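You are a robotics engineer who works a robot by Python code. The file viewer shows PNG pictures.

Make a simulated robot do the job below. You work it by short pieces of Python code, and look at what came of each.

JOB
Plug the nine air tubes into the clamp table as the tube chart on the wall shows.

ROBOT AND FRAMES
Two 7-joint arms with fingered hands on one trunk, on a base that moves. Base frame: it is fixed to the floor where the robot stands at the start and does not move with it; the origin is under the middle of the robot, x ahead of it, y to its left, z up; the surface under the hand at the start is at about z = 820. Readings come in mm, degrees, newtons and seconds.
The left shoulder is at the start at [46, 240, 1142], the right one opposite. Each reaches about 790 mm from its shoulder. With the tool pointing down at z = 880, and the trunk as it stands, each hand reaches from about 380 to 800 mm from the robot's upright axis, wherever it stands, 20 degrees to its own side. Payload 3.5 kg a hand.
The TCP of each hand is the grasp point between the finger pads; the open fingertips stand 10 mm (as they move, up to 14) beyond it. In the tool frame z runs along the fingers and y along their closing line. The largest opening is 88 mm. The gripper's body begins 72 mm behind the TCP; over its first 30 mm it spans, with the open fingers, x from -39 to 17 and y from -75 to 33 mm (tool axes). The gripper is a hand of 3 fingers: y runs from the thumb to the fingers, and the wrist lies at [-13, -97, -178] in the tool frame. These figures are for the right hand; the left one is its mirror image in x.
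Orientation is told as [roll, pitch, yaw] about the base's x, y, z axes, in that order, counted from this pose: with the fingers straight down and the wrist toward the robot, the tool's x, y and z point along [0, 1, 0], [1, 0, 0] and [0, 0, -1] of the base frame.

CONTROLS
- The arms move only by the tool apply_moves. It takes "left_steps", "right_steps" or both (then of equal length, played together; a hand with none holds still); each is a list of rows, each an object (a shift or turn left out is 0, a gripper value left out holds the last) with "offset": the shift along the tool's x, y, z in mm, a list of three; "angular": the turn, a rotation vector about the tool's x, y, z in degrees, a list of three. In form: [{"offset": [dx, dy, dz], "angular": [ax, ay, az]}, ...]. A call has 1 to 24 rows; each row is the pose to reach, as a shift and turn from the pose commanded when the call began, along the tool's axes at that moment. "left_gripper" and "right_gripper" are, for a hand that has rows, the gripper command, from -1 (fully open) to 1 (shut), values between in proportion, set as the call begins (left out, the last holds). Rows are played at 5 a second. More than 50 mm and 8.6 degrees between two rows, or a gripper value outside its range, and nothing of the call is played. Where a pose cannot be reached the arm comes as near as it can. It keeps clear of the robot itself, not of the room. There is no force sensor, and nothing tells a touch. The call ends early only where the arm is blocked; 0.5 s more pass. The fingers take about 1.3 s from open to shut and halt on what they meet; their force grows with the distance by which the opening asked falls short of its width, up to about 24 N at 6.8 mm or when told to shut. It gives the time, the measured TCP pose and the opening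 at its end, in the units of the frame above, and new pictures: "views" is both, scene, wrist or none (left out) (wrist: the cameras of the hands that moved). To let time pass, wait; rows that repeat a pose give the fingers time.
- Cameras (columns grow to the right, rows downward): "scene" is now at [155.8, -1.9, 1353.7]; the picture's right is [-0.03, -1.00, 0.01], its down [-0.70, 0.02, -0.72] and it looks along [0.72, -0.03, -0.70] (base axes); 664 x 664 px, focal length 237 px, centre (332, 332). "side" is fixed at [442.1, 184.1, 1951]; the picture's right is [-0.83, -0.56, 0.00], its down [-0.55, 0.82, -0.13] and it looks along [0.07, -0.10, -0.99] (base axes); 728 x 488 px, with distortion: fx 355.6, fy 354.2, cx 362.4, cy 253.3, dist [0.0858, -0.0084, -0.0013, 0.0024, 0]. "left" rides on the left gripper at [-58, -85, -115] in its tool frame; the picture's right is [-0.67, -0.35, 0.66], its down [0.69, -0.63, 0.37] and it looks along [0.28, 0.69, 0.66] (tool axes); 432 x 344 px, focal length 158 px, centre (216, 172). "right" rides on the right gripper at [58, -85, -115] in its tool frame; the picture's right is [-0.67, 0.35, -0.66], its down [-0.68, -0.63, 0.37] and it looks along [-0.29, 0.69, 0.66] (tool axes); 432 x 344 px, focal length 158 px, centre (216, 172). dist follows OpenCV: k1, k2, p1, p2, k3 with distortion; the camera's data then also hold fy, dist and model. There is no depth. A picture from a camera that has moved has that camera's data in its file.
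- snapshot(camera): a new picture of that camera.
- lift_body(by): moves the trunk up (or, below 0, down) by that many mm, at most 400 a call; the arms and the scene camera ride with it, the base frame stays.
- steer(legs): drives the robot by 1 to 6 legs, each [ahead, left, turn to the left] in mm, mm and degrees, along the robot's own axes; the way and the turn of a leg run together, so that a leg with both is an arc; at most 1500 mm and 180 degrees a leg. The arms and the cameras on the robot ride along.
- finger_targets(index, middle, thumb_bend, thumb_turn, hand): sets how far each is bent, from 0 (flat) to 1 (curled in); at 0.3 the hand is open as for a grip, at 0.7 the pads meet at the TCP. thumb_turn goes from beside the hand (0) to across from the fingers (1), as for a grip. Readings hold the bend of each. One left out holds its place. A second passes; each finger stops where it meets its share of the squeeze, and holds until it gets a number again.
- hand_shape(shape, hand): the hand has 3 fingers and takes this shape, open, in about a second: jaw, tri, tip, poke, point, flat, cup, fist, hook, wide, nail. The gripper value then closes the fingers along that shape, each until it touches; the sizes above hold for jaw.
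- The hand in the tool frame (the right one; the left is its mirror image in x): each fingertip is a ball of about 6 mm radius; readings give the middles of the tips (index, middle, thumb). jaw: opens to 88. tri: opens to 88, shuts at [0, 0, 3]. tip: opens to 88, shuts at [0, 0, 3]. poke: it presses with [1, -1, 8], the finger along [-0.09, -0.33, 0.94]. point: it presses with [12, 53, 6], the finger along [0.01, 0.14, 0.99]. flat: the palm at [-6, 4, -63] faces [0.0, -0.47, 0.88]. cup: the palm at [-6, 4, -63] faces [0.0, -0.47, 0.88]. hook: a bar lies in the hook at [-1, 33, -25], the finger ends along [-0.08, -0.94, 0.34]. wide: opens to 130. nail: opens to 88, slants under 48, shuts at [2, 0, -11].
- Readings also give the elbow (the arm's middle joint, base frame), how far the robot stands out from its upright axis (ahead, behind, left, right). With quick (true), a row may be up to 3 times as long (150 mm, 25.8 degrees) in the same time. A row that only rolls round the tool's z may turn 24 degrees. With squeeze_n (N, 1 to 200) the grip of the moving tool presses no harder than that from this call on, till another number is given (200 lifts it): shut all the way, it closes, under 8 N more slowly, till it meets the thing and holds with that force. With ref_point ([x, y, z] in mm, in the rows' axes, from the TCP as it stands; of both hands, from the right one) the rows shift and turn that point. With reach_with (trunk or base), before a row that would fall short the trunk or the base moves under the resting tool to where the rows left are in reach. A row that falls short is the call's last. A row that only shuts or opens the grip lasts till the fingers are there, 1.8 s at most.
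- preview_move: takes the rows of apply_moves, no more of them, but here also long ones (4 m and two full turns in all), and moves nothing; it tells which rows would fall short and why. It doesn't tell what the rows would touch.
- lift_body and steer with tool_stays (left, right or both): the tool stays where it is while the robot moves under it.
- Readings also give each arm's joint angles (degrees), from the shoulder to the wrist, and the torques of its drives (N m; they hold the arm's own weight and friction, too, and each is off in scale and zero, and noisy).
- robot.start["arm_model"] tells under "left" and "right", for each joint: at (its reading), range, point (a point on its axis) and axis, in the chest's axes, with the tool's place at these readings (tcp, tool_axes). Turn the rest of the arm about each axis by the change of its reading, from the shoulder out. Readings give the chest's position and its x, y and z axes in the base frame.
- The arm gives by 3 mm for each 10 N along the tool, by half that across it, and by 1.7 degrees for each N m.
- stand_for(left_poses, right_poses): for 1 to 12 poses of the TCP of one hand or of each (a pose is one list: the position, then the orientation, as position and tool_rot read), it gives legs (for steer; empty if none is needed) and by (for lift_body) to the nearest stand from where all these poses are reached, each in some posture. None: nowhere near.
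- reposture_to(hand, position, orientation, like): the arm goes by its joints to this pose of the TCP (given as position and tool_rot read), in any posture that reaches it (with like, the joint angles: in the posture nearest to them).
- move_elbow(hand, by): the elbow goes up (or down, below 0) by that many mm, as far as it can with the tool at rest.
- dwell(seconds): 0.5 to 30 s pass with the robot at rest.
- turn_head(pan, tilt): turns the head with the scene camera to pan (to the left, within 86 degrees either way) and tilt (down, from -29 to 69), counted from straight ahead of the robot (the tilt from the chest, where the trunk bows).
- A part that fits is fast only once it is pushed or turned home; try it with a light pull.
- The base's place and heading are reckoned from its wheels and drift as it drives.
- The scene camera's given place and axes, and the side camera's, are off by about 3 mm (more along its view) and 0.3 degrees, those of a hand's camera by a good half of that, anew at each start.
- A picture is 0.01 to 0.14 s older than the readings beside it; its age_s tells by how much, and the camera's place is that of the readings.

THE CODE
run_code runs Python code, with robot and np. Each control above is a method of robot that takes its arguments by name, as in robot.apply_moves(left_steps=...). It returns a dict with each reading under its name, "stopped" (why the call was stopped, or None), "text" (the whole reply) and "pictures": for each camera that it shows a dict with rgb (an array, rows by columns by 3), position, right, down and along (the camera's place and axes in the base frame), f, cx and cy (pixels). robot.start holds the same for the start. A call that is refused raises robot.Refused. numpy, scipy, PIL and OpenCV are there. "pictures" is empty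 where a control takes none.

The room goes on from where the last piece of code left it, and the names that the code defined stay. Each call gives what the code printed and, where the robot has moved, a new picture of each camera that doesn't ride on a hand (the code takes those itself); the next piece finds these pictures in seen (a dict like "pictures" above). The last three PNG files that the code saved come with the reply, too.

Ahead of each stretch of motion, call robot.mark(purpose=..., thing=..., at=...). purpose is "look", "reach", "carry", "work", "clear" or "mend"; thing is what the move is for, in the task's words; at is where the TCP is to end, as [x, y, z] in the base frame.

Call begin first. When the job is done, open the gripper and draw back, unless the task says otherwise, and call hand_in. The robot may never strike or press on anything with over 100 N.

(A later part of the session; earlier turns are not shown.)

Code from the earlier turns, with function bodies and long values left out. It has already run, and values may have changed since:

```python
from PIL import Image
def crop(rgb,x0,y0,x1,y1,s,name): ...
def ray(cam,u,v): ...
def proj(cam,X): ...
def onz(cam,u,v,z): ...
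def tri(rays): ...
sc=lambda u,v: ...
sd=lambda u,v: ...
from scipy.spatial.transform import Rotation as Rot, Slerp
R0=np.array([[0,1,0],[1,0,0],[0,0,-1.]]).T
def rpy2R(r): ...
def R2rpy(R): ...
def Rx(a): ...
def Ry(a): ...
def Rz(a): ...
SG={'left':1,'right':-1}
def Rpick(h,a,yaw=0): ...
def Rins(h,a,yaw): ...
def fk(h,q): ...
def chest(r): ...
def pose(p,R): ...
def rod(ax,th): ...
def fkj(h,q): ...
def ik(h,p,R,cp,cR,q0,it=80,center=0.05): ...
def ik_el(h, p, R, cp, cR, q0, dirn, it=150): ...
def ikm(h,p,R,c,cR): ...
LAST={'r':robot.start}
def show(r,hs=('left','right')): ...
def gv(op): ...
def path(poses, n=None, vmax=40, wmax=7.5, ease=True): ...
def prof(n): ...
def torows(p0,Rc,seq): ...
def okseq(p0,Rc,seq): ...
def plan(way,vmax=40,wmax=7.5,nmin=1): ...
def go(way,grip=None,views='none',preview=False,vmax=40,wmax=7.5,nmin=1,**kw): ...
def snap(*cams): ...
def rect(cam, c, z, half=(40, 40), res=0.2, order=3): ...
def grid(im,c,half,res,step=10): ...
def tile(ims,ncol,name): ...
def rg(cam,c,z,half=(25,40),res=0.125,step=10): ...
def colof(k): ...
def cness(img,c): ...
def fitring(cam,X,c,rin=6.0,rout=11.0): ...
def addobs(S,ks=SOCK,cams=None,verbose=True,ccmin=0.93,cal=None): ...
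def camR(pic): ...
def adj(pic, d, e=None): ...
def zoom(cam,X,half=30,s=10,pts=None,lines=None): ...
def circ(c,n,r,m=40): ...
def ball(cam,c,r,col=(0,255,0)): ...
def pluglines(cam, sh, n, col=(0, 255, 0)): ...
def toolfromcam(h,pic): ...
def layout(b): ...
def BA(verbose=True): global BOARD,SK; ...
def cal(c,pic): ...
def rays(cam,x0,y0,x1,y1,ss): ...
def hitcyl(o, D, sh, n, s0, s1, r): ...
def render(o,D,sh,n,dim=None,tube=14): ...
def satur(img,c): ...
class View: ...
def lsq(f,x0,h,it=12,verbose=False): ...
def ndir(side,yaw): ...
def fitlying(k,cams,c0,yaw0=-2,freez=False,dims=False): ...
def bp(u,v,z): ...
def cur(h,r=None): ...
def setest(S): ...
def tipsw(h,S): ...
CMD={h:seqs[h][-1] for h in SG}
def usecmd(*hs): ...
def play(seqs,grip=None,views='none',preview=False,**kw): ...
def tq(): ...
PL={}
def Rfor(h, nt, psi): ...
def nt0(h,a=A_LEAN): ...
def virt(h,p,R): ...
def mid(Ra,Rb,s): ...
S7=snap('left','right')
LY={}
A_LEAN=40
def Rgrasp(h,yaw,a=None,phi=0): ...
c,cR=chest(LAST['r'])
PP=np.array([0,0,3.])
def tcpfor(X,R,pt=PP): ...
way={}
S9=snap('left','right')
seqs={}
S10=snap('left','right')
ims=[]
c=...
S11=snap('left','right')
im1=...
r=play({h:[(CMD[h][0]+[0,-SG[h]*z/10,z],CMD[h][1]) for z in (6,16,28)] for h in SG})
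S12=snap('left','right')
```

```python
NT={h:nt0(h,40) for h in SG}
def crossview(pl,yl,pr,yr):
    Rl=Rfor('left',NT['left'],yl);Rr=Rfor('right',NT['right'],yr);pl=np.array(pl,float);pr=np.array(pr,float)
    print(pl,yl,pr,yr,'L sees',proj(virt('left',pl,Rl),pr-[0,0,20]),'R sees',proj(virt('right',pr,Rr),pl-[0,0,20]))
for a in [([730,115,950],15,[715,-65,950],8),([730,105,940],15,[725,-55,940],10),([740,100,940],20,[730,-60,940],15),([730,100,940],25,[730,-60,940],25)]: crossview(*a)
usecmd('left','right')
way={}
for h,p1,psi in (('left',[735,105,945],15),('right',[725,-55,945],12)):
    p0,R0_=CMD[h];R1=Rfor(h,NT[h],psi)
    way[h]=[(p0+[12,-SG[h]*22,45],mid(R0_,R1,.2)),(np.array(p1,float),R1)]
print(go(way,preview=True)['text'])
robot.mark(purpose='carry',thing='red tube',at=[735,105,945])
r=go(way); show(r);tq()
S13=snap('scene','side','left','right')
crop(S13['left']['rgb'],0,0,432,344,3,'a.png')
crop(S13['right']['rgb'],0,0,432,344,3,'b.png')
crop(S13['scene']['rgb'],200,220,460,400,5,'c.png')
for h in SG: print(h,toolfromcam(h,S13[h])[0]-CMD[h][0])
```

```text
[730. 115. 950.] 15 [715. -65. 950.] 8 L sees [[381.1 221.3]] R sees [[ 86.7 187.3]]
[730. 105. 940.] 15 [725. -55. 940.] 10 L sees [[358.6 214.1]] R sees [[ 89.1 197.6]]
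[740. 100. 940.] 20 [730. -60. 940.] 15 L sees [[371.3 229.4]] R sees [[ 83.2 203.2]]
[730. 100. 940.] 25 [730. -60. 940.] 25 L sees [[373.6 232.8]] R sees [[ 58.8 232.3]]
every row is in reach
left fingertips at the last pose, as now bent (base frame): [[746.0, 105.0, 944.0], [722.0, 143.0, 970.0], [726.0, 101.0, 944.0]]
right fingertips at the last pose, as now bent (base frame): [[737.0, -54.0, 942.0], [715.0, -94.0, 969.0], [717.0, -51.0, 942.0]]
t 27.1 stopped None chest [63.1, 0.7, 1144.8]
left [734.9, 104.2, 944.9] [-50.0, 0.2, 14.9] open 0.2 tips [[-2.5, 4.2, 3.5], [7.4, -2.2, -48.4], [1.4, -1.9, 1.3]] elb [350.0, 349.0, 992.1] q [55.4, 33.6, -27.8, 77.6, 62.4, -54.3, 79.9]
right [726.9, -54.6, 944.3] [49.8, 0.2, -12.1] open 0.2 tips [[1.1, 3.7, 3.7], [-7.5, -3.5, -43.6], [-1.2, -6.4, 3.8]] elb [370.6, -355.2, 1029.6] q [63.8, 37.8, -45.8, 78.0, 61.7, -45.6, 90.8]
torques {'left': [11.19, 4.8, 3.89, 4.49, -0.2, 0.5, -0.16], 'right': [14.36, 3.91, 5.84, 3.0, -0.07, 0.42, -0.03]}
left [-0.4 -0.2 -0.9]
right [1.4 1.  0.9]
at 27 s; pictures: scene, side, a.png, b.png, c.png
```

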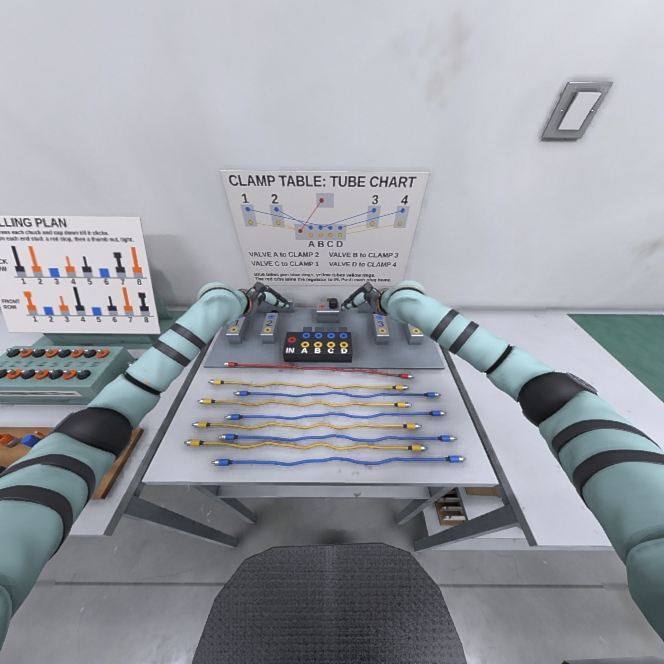

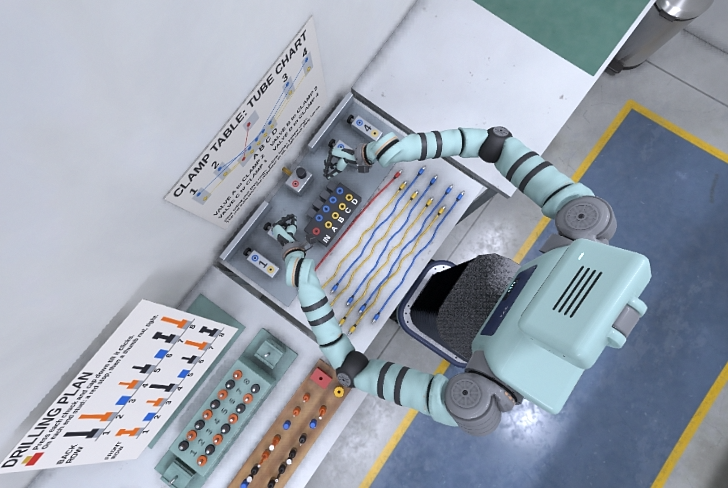

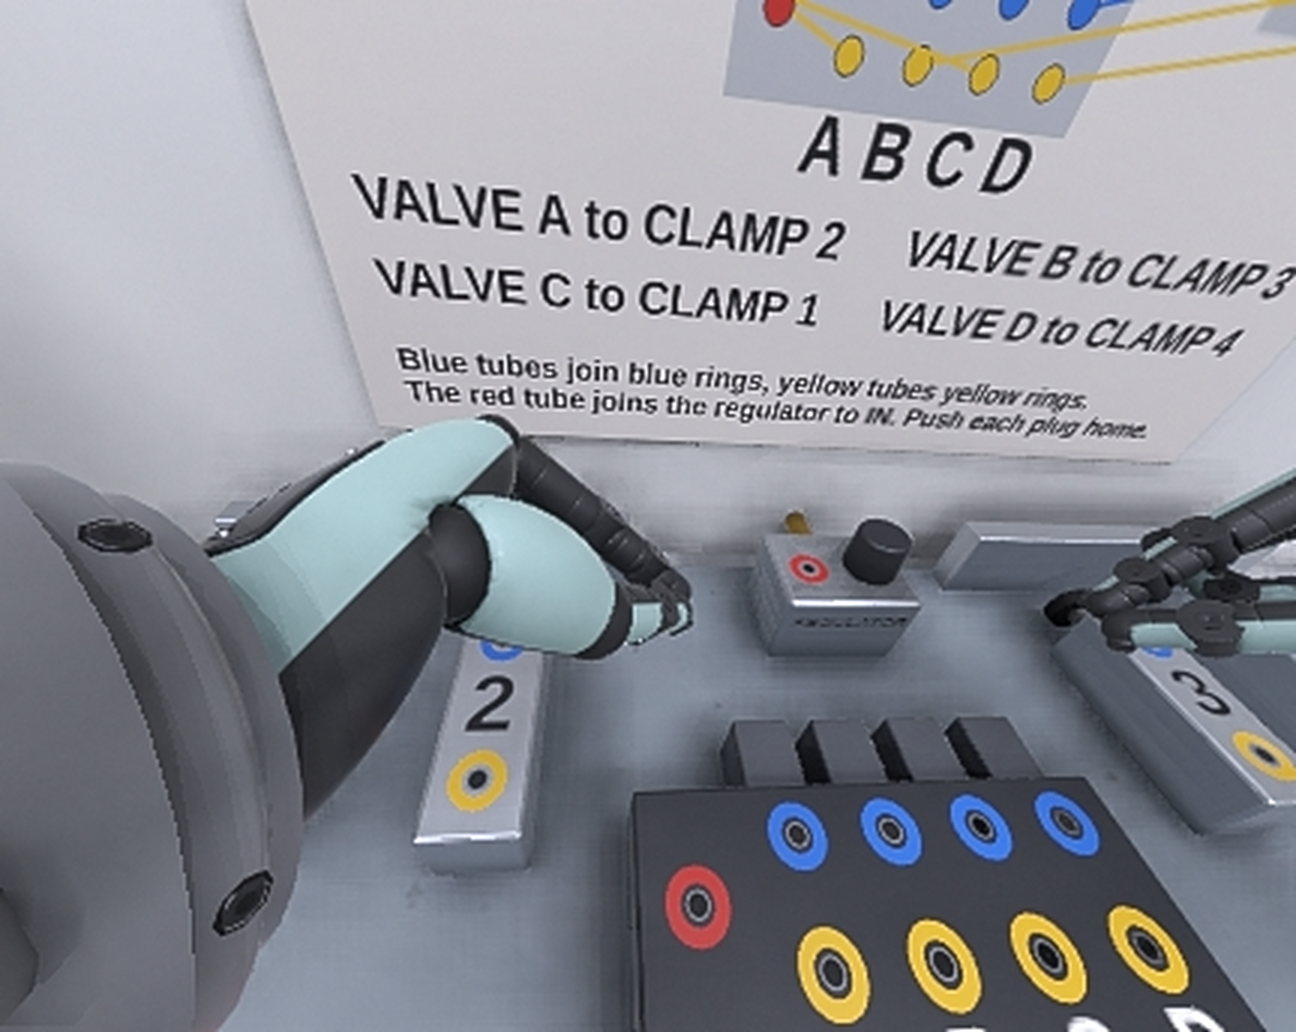

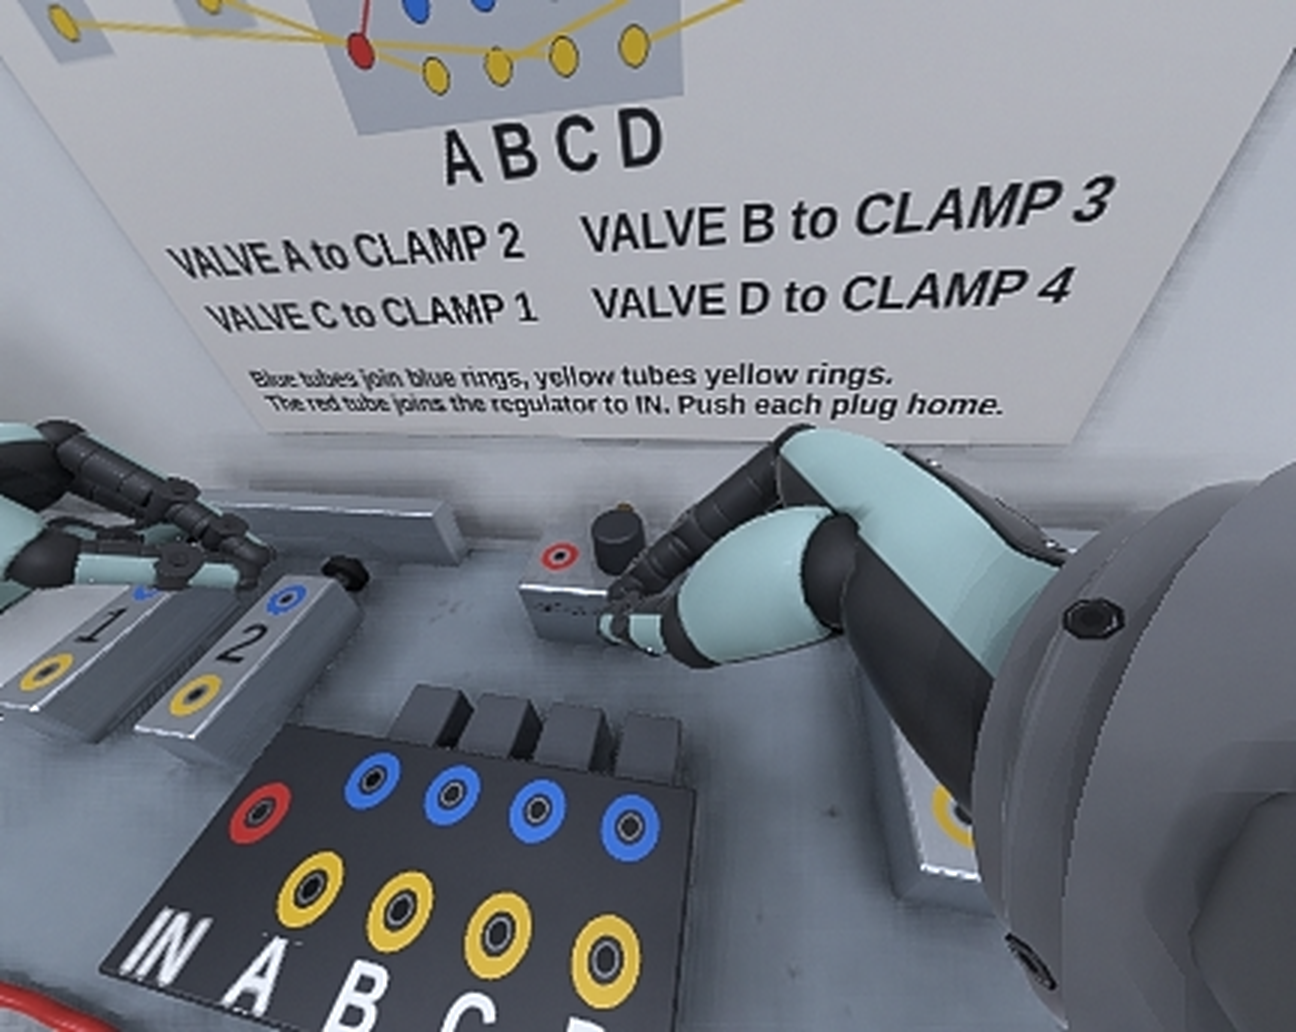

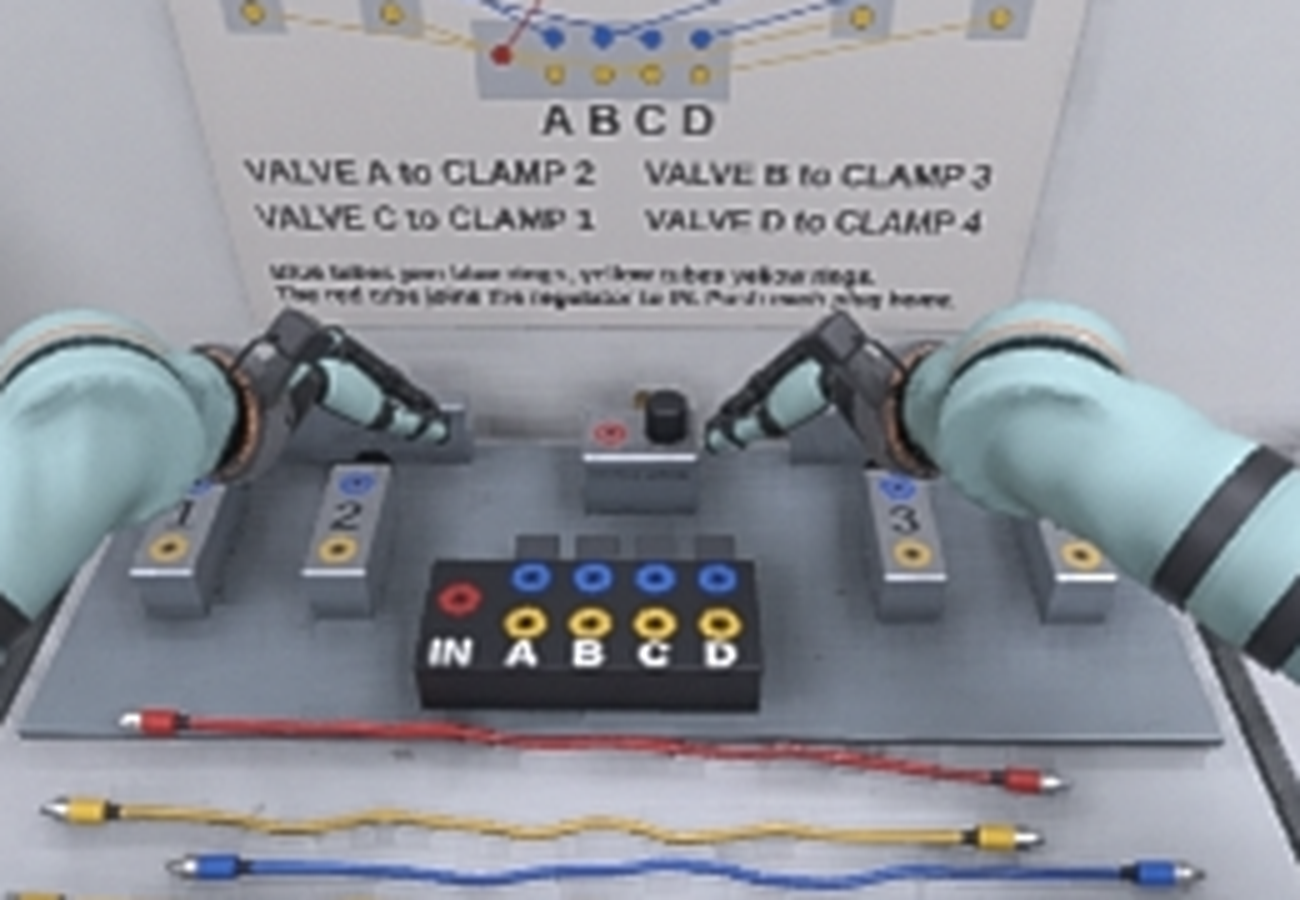

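```python
addobs(S13,cams=('left','right','scene'),cal=cal,ccmin=0.975,verbose=False);BA(False)
print(onz(cal('scene',S13['scene']),200+160/5,220+721/5,833),onz(cal('scene',S13['scene']),200+1023/5,220+780/5,827))
with np.printoptions(precision=2):
    c0=onz(cal('scene',S13['scene']),200+160/5,220+721/5,833)
    ZP=833.0;o=fitlying('rL',[cal('scene',S13['scene'])],c0,-4);print(o);LY['rL']=o[:2]
    ZP=827.0;c0=onz(cal('scene',S13['scene']),200+1023/5,220+780/5,827)
    o=fitlying('rR',[cal('scene',S13['scene']),cal('side',S13['side'])],c0,-8);print(o);LY['rR']=o[:2]
ims=[]
for S in (S10,S11,S12):
    for h in SG: 
        p,R=toolfromcam(h,S[h]);ims.append(zoom(cal(h,S[h]),p+R@np.array([0,0,3.]),22,10))
tile(ims,2,'a.png')
tile([zoom(cal('left',S13['left']),toolfromcam('right',S13['right'])[0]+[0,-10,10],45,10),zoom(cal('right',S13['right']),toolfromcam('left',S13['left'])[0]+[0,10,10],45,10)],2,'b.png')
```

```text
board [670.34   1.35 868.75  -1.99] sd [1.09 0.23 0.28 0.03]
left [ 0.17 -0.19  2.81 -0.14  0.07  0.19] [0.34 0.65 0.92 0.04 0.04 0.04]
right [-0.09 -0.7  -0.54 -0.08 -0.1  -0.13] [0.36 0.68 0.9  0.04 0.04 0.04]
scene [-1.47  1.73 -1.33  0.12  0.13 -0.09] [0.53 0.87 0.91 0.05 0.04 0.03]
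side [-0.08  0.66 -4.27 -0.07  0.08 -0.17] [2.17 1.78 0.79 0.09 0.11 0.04]
[618.4 257.8 833. ] [ 571.4 -211.6  827. ]
(array([616.82, 256.01, 833.  ]), np.float64(-4.825521995785431), array([616.82, 256.01,  -4.83]), array([0.13, 0.15, 0.65]), [np.float64(0.964)])
(array([ 570.86, -210.2 ,  827.  ]), np.float64(-7.753286175656113), array([ 570.86, -210.2 ,   -7.75]), array([0.08, 0.09, 0.49]), [np.float64(0.974), np.float64(0.968)])
at 27 s; pictures: a.png, b.png
```

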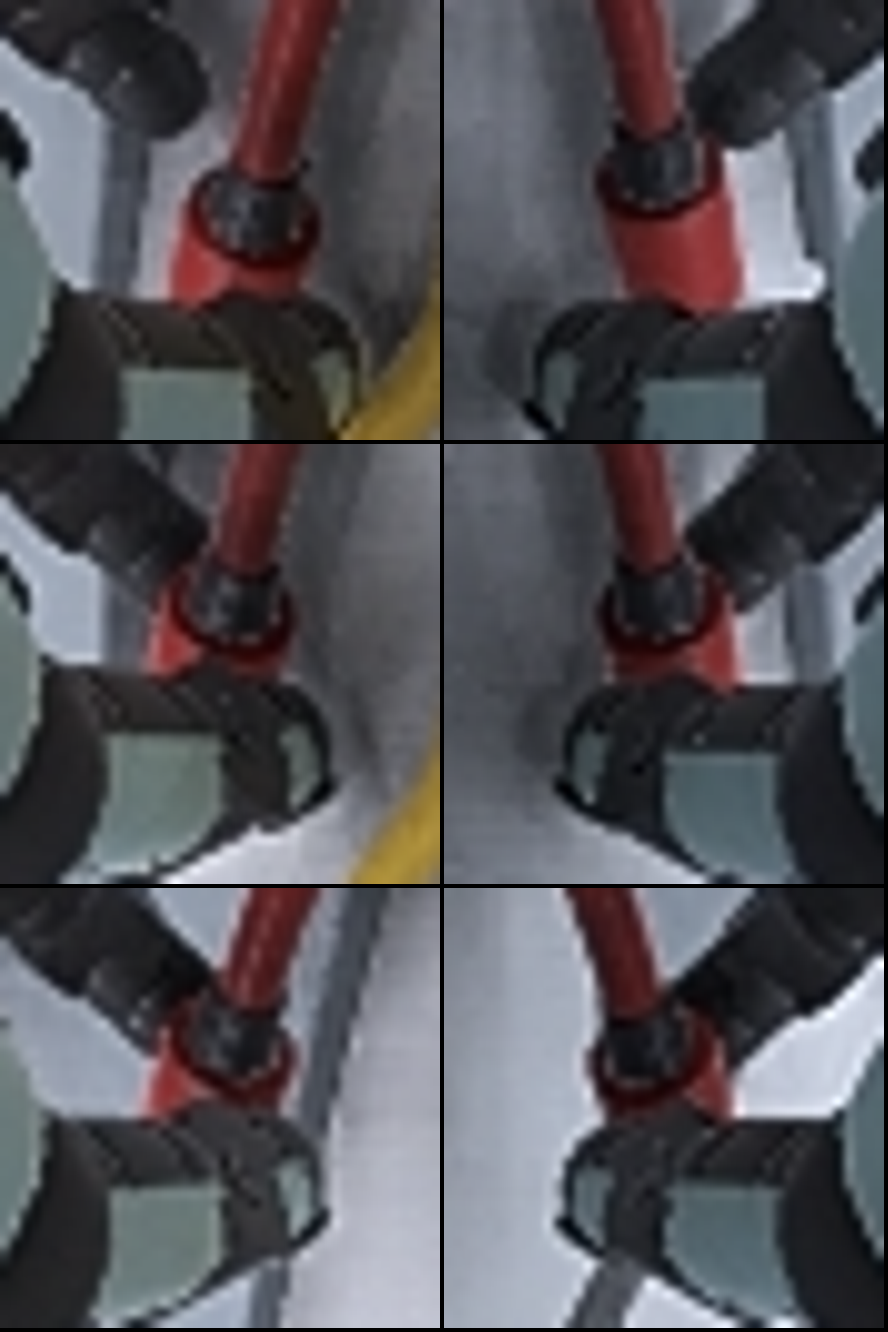

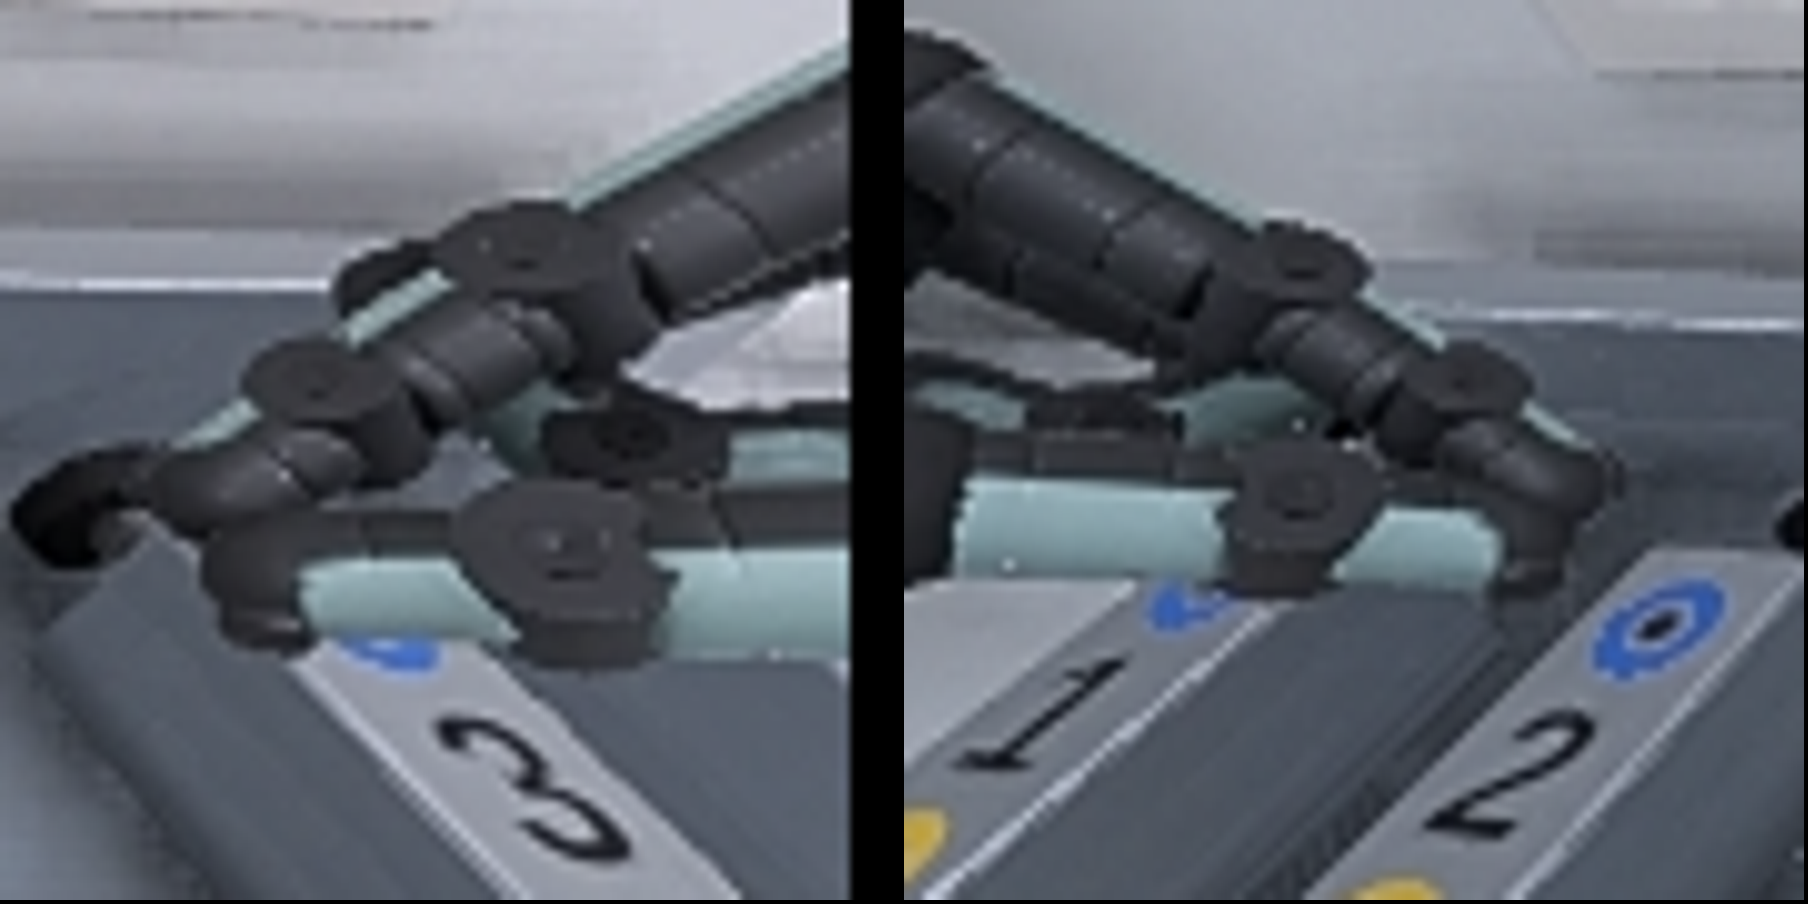

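```python
def hover(keys,dxs=None,op=22,via=True,purpose='reach',thing='tube',zs=None,a=None,pre=None,up=22):
    way={}
    for h,k in keys.items():
        c,yaw=LY[k];R=Rgrasp(h,yaw,a);p=tcpfor(c+[(dxs or {}).get(h,0),0,up],R);p0,Rc=cur(h)
        way[h]=list((pre or {}).get(h,[]))
        if way[h]: Rc=way[h][-1][1]
        way[h]+=[(p+[10,-SG[h]*12,55],mid(Rc,R,.82)),(p,R)]
    t=go(way,preview=True)['text']
    if not t.startswith('every row'): print(t); return None
    robot.mark(purpose=purpose,thing=thing,at=[float(x) for x in list(way.values())[-1][-1][0]])
    r=go(way,grip={h:gv(op) for h in keys}); show(r,keys);tq()
    return lookplugs(keys)
def lookplugs(keys):
    global ZP
    S=snap(*keys);ims=[];setest(S)
    for h,k in keys.items():
        print(h,'track',toolfromcam(h,S[h])[0]-CMD[h][0])
        ZP=LY[k][0][2]
        cam=cal(h,S[h]); c,yaw,x,s,cc=fitlying(k,[cam],*LY[k]);n=ndir(k[-1],yaw);PL[h]=(c,yaw);print(k,c,round(yaw,1),cc,'was',LY[k])
        ims.append(zoom(cam,c+[0,0,10],40,8,lines=pluglines(cam,c+17.5*n,n)+[ball(cam,t,6) for t in tipsw(h,S)[[0,2]]]))
    ZP=827.0
    tile(ims,2,'a.png');return S
setest(S13)
S14=hover({'left':'rL','right':'rR'},dxs={'left':3},purpose='mend',thing='red tube')
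```

```text
t 30.5 stopped None chest [62.7, 0.8, 1144.3]
left [619.8, 255.3, 856.9] [39.9, -0.2, -5.0] open 22.3 tips [[-0.1, 17.2, 3.2], [7.2, -2.7, -40.0], [0.2, -18.6, 3.6]] elb [344.9, 393.6, 1026.1] q [59.3, 46.1, -59.5, 98.8, 51.7, -114.1, 78.8]
right [570.7, -209.0, 848.9] [-39.9, 0.3, -7.4] open 22.1 tips [[0.2, 17.0, 3.2], [-8.0, -3.0, -39.3], [-0.3, -16.3, 2.3]] elb [389.1, -351.5, 1076.4] q [75.8, 42.1, -82.2, 100.1, 80.2, -133.2, 118.1]
torques {'left': [10.11, 4.4, 4.73, 2.42, -0.58, -0.36, -0.17], 'right': [12.95, 3.86, 5.87, 1.83, -0.46, -0.26, 0.02]}
left track [ 0.7  0.7 -2. ]
rL [616.7 255.6 833. ] -5.7 [np.float64(0.981)] was (array([616.8, 256. , 833. ]), np.float64(-4.825521995785431))
right track [-0.5 -1.1 -1.1]
rR [ 570.8 -212.9  827. ] -7.6 [np.float64(0.984)] was (array([ 570.9, -210.2,  827. ]), np.float64(-7.753286175656113))
at 30 s; pictures: scene, side, a.png
```

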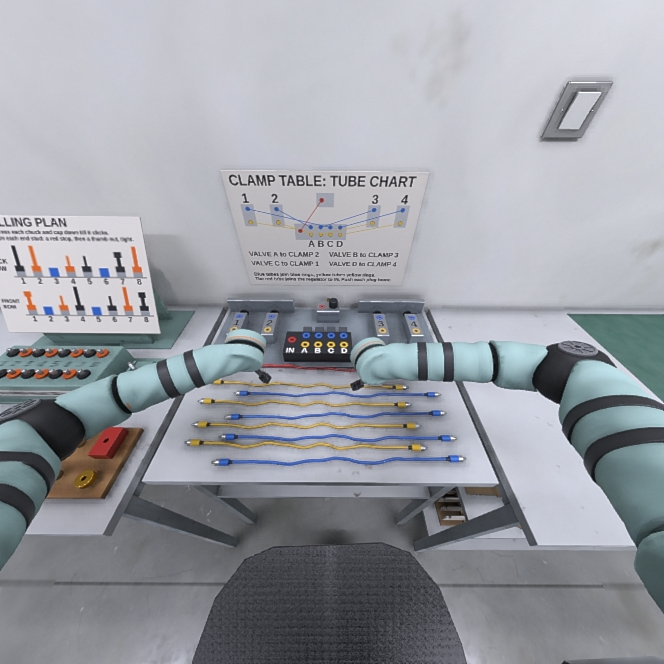

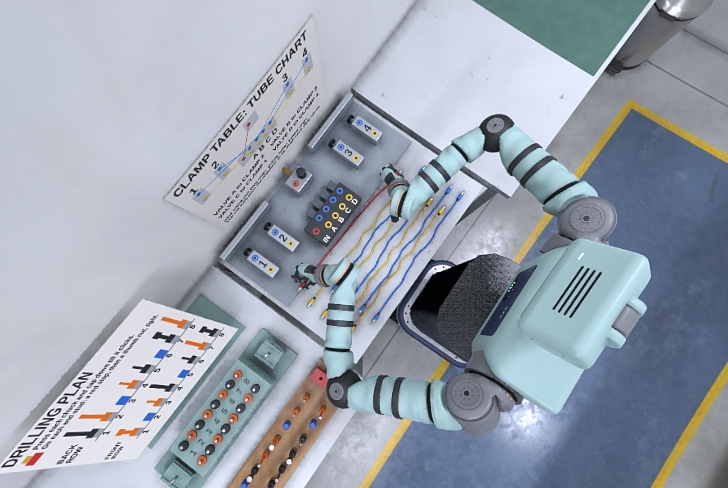

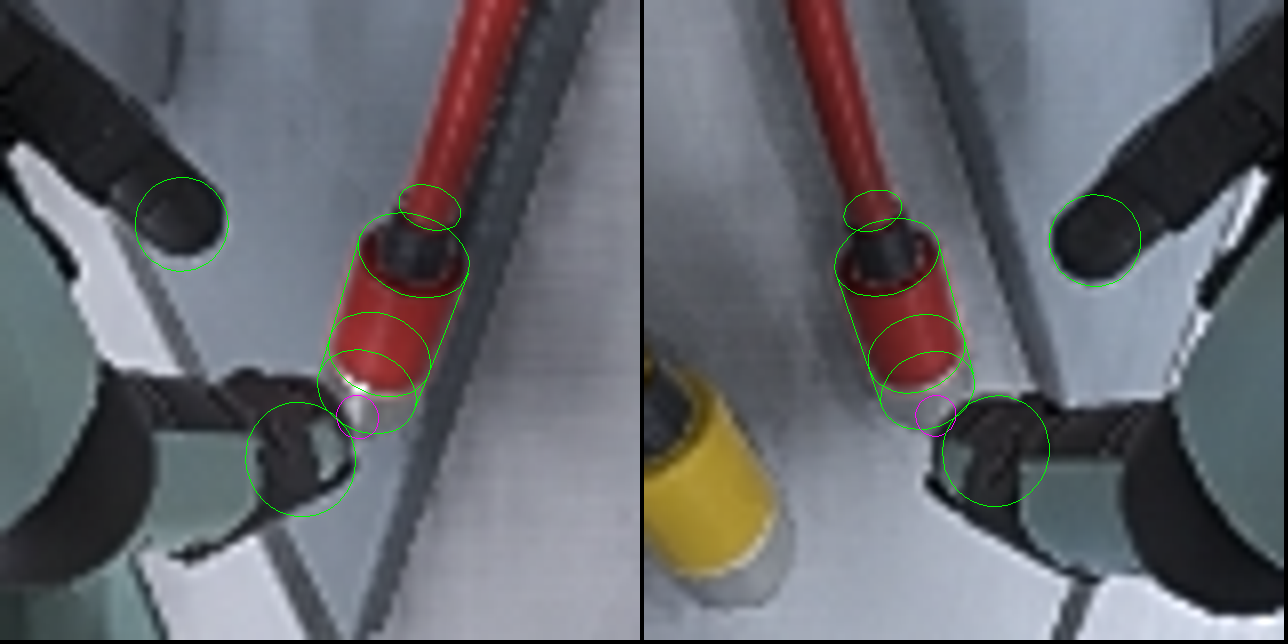

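```python
def descend(hs,dxs=None,dz=-0.8,back=1.0,a=None,paths=None):
    seqs={}
    for h in hs:
        c,yaw=PL[h];R=Rgrasp(h,yaw,a);n=ndir(h[0].upper(),yaw);X=c-back*n;dx=(dxs or {}).get(h,0)
        dxl=dx if np.ndim(dx) else [dx]*3
        seqs[h]=[(tcpfor([X[0]+d,X[1],X[2]+z],R),R) for d,z in zip(dxl,[11,3,dz])]
    return play(seqs)
def inhand(S,hs=('left','right'),half=22,s=10):
    out=[]
    for h in hs:
        p,R=toolfromcam(h,S[h]);out.append(zoom(cal(h,S[h]),p+R@np.array([0,0,3.]),half,s))
    return out
def gap(h): t=np.array(LAST['r'][h+'_fingertips']);return round(float(np.linalg.norm(t[0]-t[2])),1)
robot.mark(purpose='mend',thing='red tube',at=[571,-211,829])
r=descend(SG,dxs={'left':[3,3.5,4]},dz=-1.0);show(r);tq()
usecmd('left');r=play({'left':[CMD['left']]*2},grip={'left':1},squeeze_n=200);show(r,('left',))
usecmd('right');r=play({'right':[CMD['right']]*2},grip={'right':1},squeeze_n=6);show(r);tq()
Sa=snap('left','right');print(gap('left'),gap('right'))
usecmd('left','right')
r=play({h:[(CMD[h][0]+[0,0,z],CMD[h][1]) for z in (6,15)] for h in SG}); show(r);tq()
Sb=snap('left','right');print(gap('left'),gap('right'))
r=robot.dwell(seconds=1.5);LAST['r']=r;show(r)
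Sc=snap('left','right');print(gap('left'),gap('right'))
tile(inhand(Sa)+inhand(Sb)+inhand(Sc),2,'a.png')
```

```text
t 31.4 stopped None chest [61.8, 0.5, 1144.9]
left [619.7, 251.9, 836.8] [40.1, -0.2, -5.9] open 22.3 tips [[-0.1, 17.2, 3.2], [7.2, -2.7, -40.0], [0.2, -18.6, 3.6]] elb [345.0, 389.2, 1016.6] q [58.3, 44.9, -61.1, 96.9, 48.4, -110.7, 78.0]
right [570.5, -209.6, 829.4] [-39.7, -0.4, -8.0] open 22.5 tips [[0.2, 17.0, 3.2], [-8.0, -3.0, -39.3], [-0.4, -18.2, 1.9]] elb [390.3, -345.2, 1064.2] q [73.9, 40.5, -83.0, 97.4, 76.4, -130.6, 117.5]
torques {'left': [9.64, 3.97, 4.08, 2.54, -0.34, -0.18, -0.21], 'right': [11.29, 2.78, 4.44, 1.19, -0.01, 0.28, 0.01]}
t 33.0 stopped None chest [61.5, 0.4, 1144.8]
left [619.8, 251.0, 837.9] [40.1, -0.2, -5.9] open 3.6 tips [[-0.2, 9.8, 3.3], [6.9, -2.4, -44.1], [0.6, -9.1, 2.0]] elb [345.0, 389.2, 1016.6] q [58.4, 44.9, -61.1, 96.8, 48.4, -110.7, 78.0]
t 33.9 stopped None chest [61.7, 0.4, 1144.8]
left [619.9, 251.0, 837.9] [40.1, -0.2, -5.9] open 3.2 tips [[-0.2, 9.8, 3.3], [7.5, -2.9, -48.0], [0.6, -9.1, 2.0]] elb [345.0, 389.2, 1016.6] q [58.4, 44.9, -61.1, 96.9, 48.4, -110.7, 78.0]
right [573.2, -207.9, 829.6] [-39.8, -0.4, -8.1] open 3.2 tips [[-0.1, 9.7, 4.8], [-8.0, -3.0, -39.3], [-0.4, -11.8, 2.5]] elb [387.6, -348.1, 1063.6] q [74.0, 40.5, -83.0, 97.3, 76.2, -130.6, 117.4]
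torques {'left': [8.25, 4.07, 3.78, 2.59, -0.02, 0.22, -0.17], 'right': [9.81, 2.73, 3.93, 1.65, 0.55, 0.64, 0.07]}
19.0 21.6
t 34.8 stopped None chest [61.9, -0.5, 1144.0]
left [619.9, 251.4, 851.0] [40.1, -0.1, -5.9] open 4.5 tips [[-0.2, 8.9, 3.7], [7.3, -1.7, -49.7], [-1.0, -9.6, 3.0]] elb [348.5, 393.2, 1026.6] q [59.6, 45.9, -60.7, 98.4, 50.9, -112.5, 78.4]
right [570.7, -210.9, 841.7] [-39.8, -0.1, -8.0] open 4.7 tips [[1.7, 9.1, 4.1], [-7.4, -2.9, -45.3], [0.7, -13.0, 3.1]] elb [387.8, -351.6, 1071.7] q [74.9, 41.6, -82.3, 99.2, 78.8, -132.6, 118.3]
torques {'left': [10.48, 4.9, 4.81, 2.53, -0.55, -0.4, -0.23], 'right': [13.37, 3.45, 5.65, 1.0, -0.34, -0.39, -0.04]}
18.5 22.1
t 36.6 stopped None chest [62.2, -0.5, 1144.0]
left [620.1, 251.6, 850.7] [40.1, -0.1, -5.9] open 4.6 tips [[-1.4, 10.6, 4.3], [7.3, -1.7, -49.7], [-1.0, -9.6, 3.0]] elb [348.5, 393.2, 1026.6] q [59.6, 45.9, -60.7, 98.3, 50.9, -112.5, 78.4]
right [570.9, -210.8, 841.6] [-39.8, -0.1, -8.0] open 5.3 tips [[1.7, 9.1, 4.1], [-7.4, -2.9, -45.3], [0.0, -13.4, 2.2]] elb [387.8, -351.6, 1071.7] q [74.9, 41.6, -82.3, 99.2, 78.8, -132.6, 118.3]
20.2 22.6
at 37 s; pictures: scene, side, a.png
```

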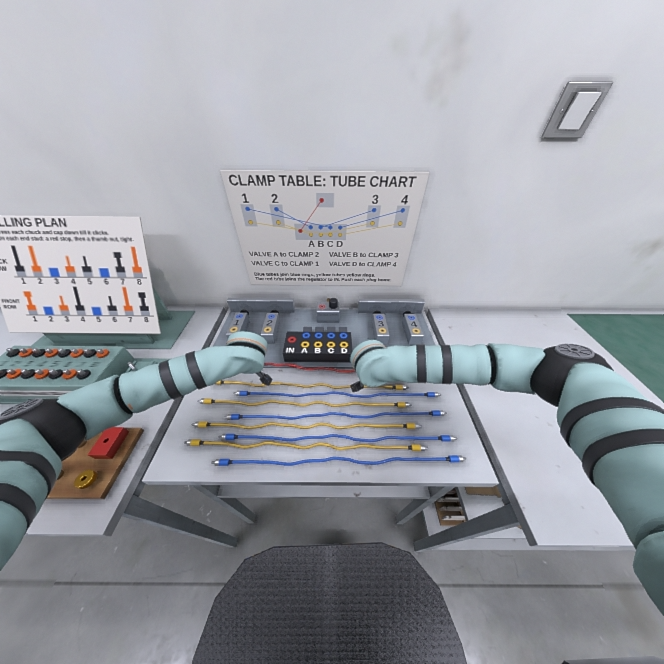

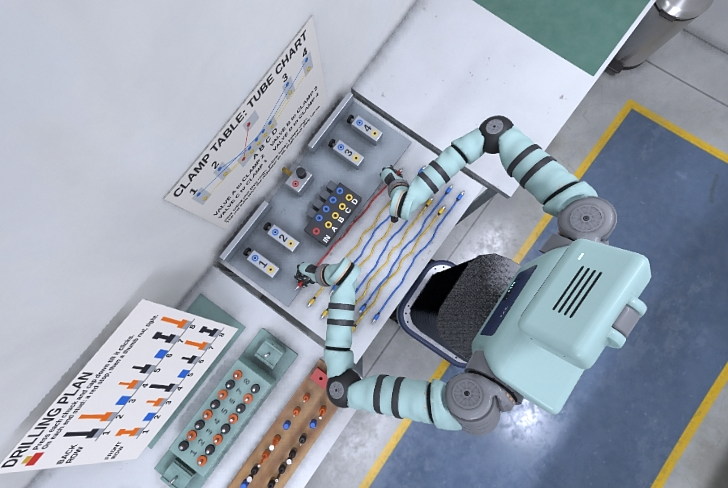

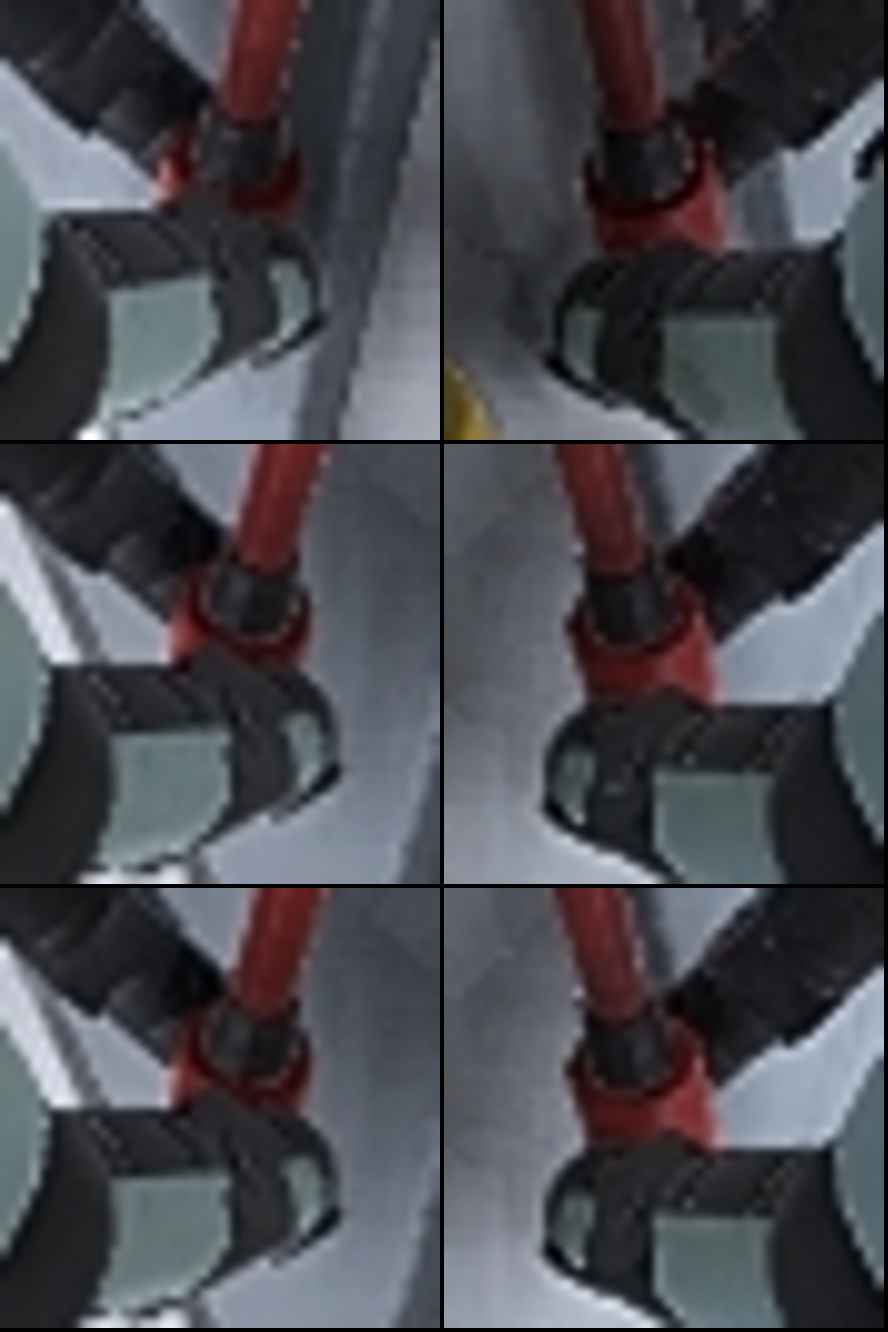

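```python
from scipy.special import ellipk,ellipe
def chordf(al):
    al=np.radians(max(al,1e-3));m=np.sin(al/2)**2
    fa=np.sin(al)/al;fp=2*ellipe(m)/ellipk(m)-1
    w=np.clip((np.degrees(al)-20)/70,0,1)*0.5
    f=fa*(1-w)+fp*w
    if np.degrees(al)<30: f=1-(1-f)*(0.7+0.3*np.degrees(al)/30)
    return (439*f+33*np.cos(al))/472
class Arch:
    def __init__(s,M1,dir1=-2):
        s.R={h:CMD[h][1] for h in SG};s.X={h:CMD[h][0]+CMD[h][1]@PP for h in SG}
        d=s.X['left']-s.X['right'];s.L=np.linalg.norm(d[:2]);s.dz=d[2];s.dir0=np.degrees(np.arctan2(-d[0],d[1]));s.M0=(s.X['left']+s.X['right'])/2;s.M1=np.array(M1,float);s.dir1=dir1
    def at(s,al,psi=None):
        t=al/90;g=t*t*(3-2*t);hz=1-(1-t)**2
        M=s.M0+(s.M1-s.M0)*[g,g,hz];dr=s.dir0+(s.dir1-s.dir0)*g;e=Rz(dr)@[0,1,0];out={}
        for h in SG:
            ax=s.R[h][:,1];R=Rz(dr-s.dir0+SG[h]*(psi or {}).get(h,0)*g*g)@Rot.from_rotvec(-SG[h]*np.radians(al)*ax).as_matrix()@s.R[h]
            X=M+SG[h]*(e*s.L*chordf(al)/2+[0,0,s.dz/2*(1-g)]);out[h]=(tcpfor(X,R),R)
        return out
    def seqs(s,als,psi=None):
        o=[s.at(a,psi) for a in als];return {h:[x[h] for x in o] for h in SG}
print([round(472*chordf(a)) for a in range(0,91,10)])
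usecmd('left','right')
AR=Arch([700,25,950])
robot.mark(purpose='carry',thing='red tube',at=[705,150,950])
r=play(AR.seqs([4,10,17,24,30]),grip={'left':1,'right':1},squeeze_n=200);show(r);tq();print(gap('left'),gap('right'))
Sa=snap('left','right','scene')
tile(inhand(Sa),2,'a.png');crop(Sa['scene']['rgb'],200,270,460,420,5,'c.png')
tile([np.array(Image.fromarray(Sa[h]['rgb']).resize((864,688))) for h in SG],2,'b.png')
```

```text
[472, 470, 462, 447, 427, 401, 369, 331, 288, 240]
t 38.6 stopped None chest [62.3, -0.6, 1143.6]
left [641.5, 242.8, 910.9] [9.9, -0.2, -4.4] open 4.7 tips [[-1.4, 10.6, 4.3], [7.3, -1.7, -49.7], [-1.5, -9.9, 2.2]] elb [333.6, 429.4, 1058.7] q [59.6, 54.5, -45.1, 98.6, 68.3, -92.6, 70.4]
right [603.7, -197.8, 903.1] [-10.0, -0.3, -6.5] open 4.8 tips [[0.8, 7.8, 4.2], [-7.3, -2.0, -49.3], [-0.3, -12.0, 2.1]] elb [358.1, -415.6, 1107.6] q [73.4, 56.1, -67.1, 106.9, 73.3, -100.9, 103.4]
torques {'left': [10.31, 5.64, 5.08, 2.69, -0.35, 0.09, -0.16], 'right': [12.93, 5.18, 6.2, 1.27, -0.3, -0.02, 0.05]}
20.6 19.9
at 39 s; pictures: scene, side, a.png, c.png, b.png
```

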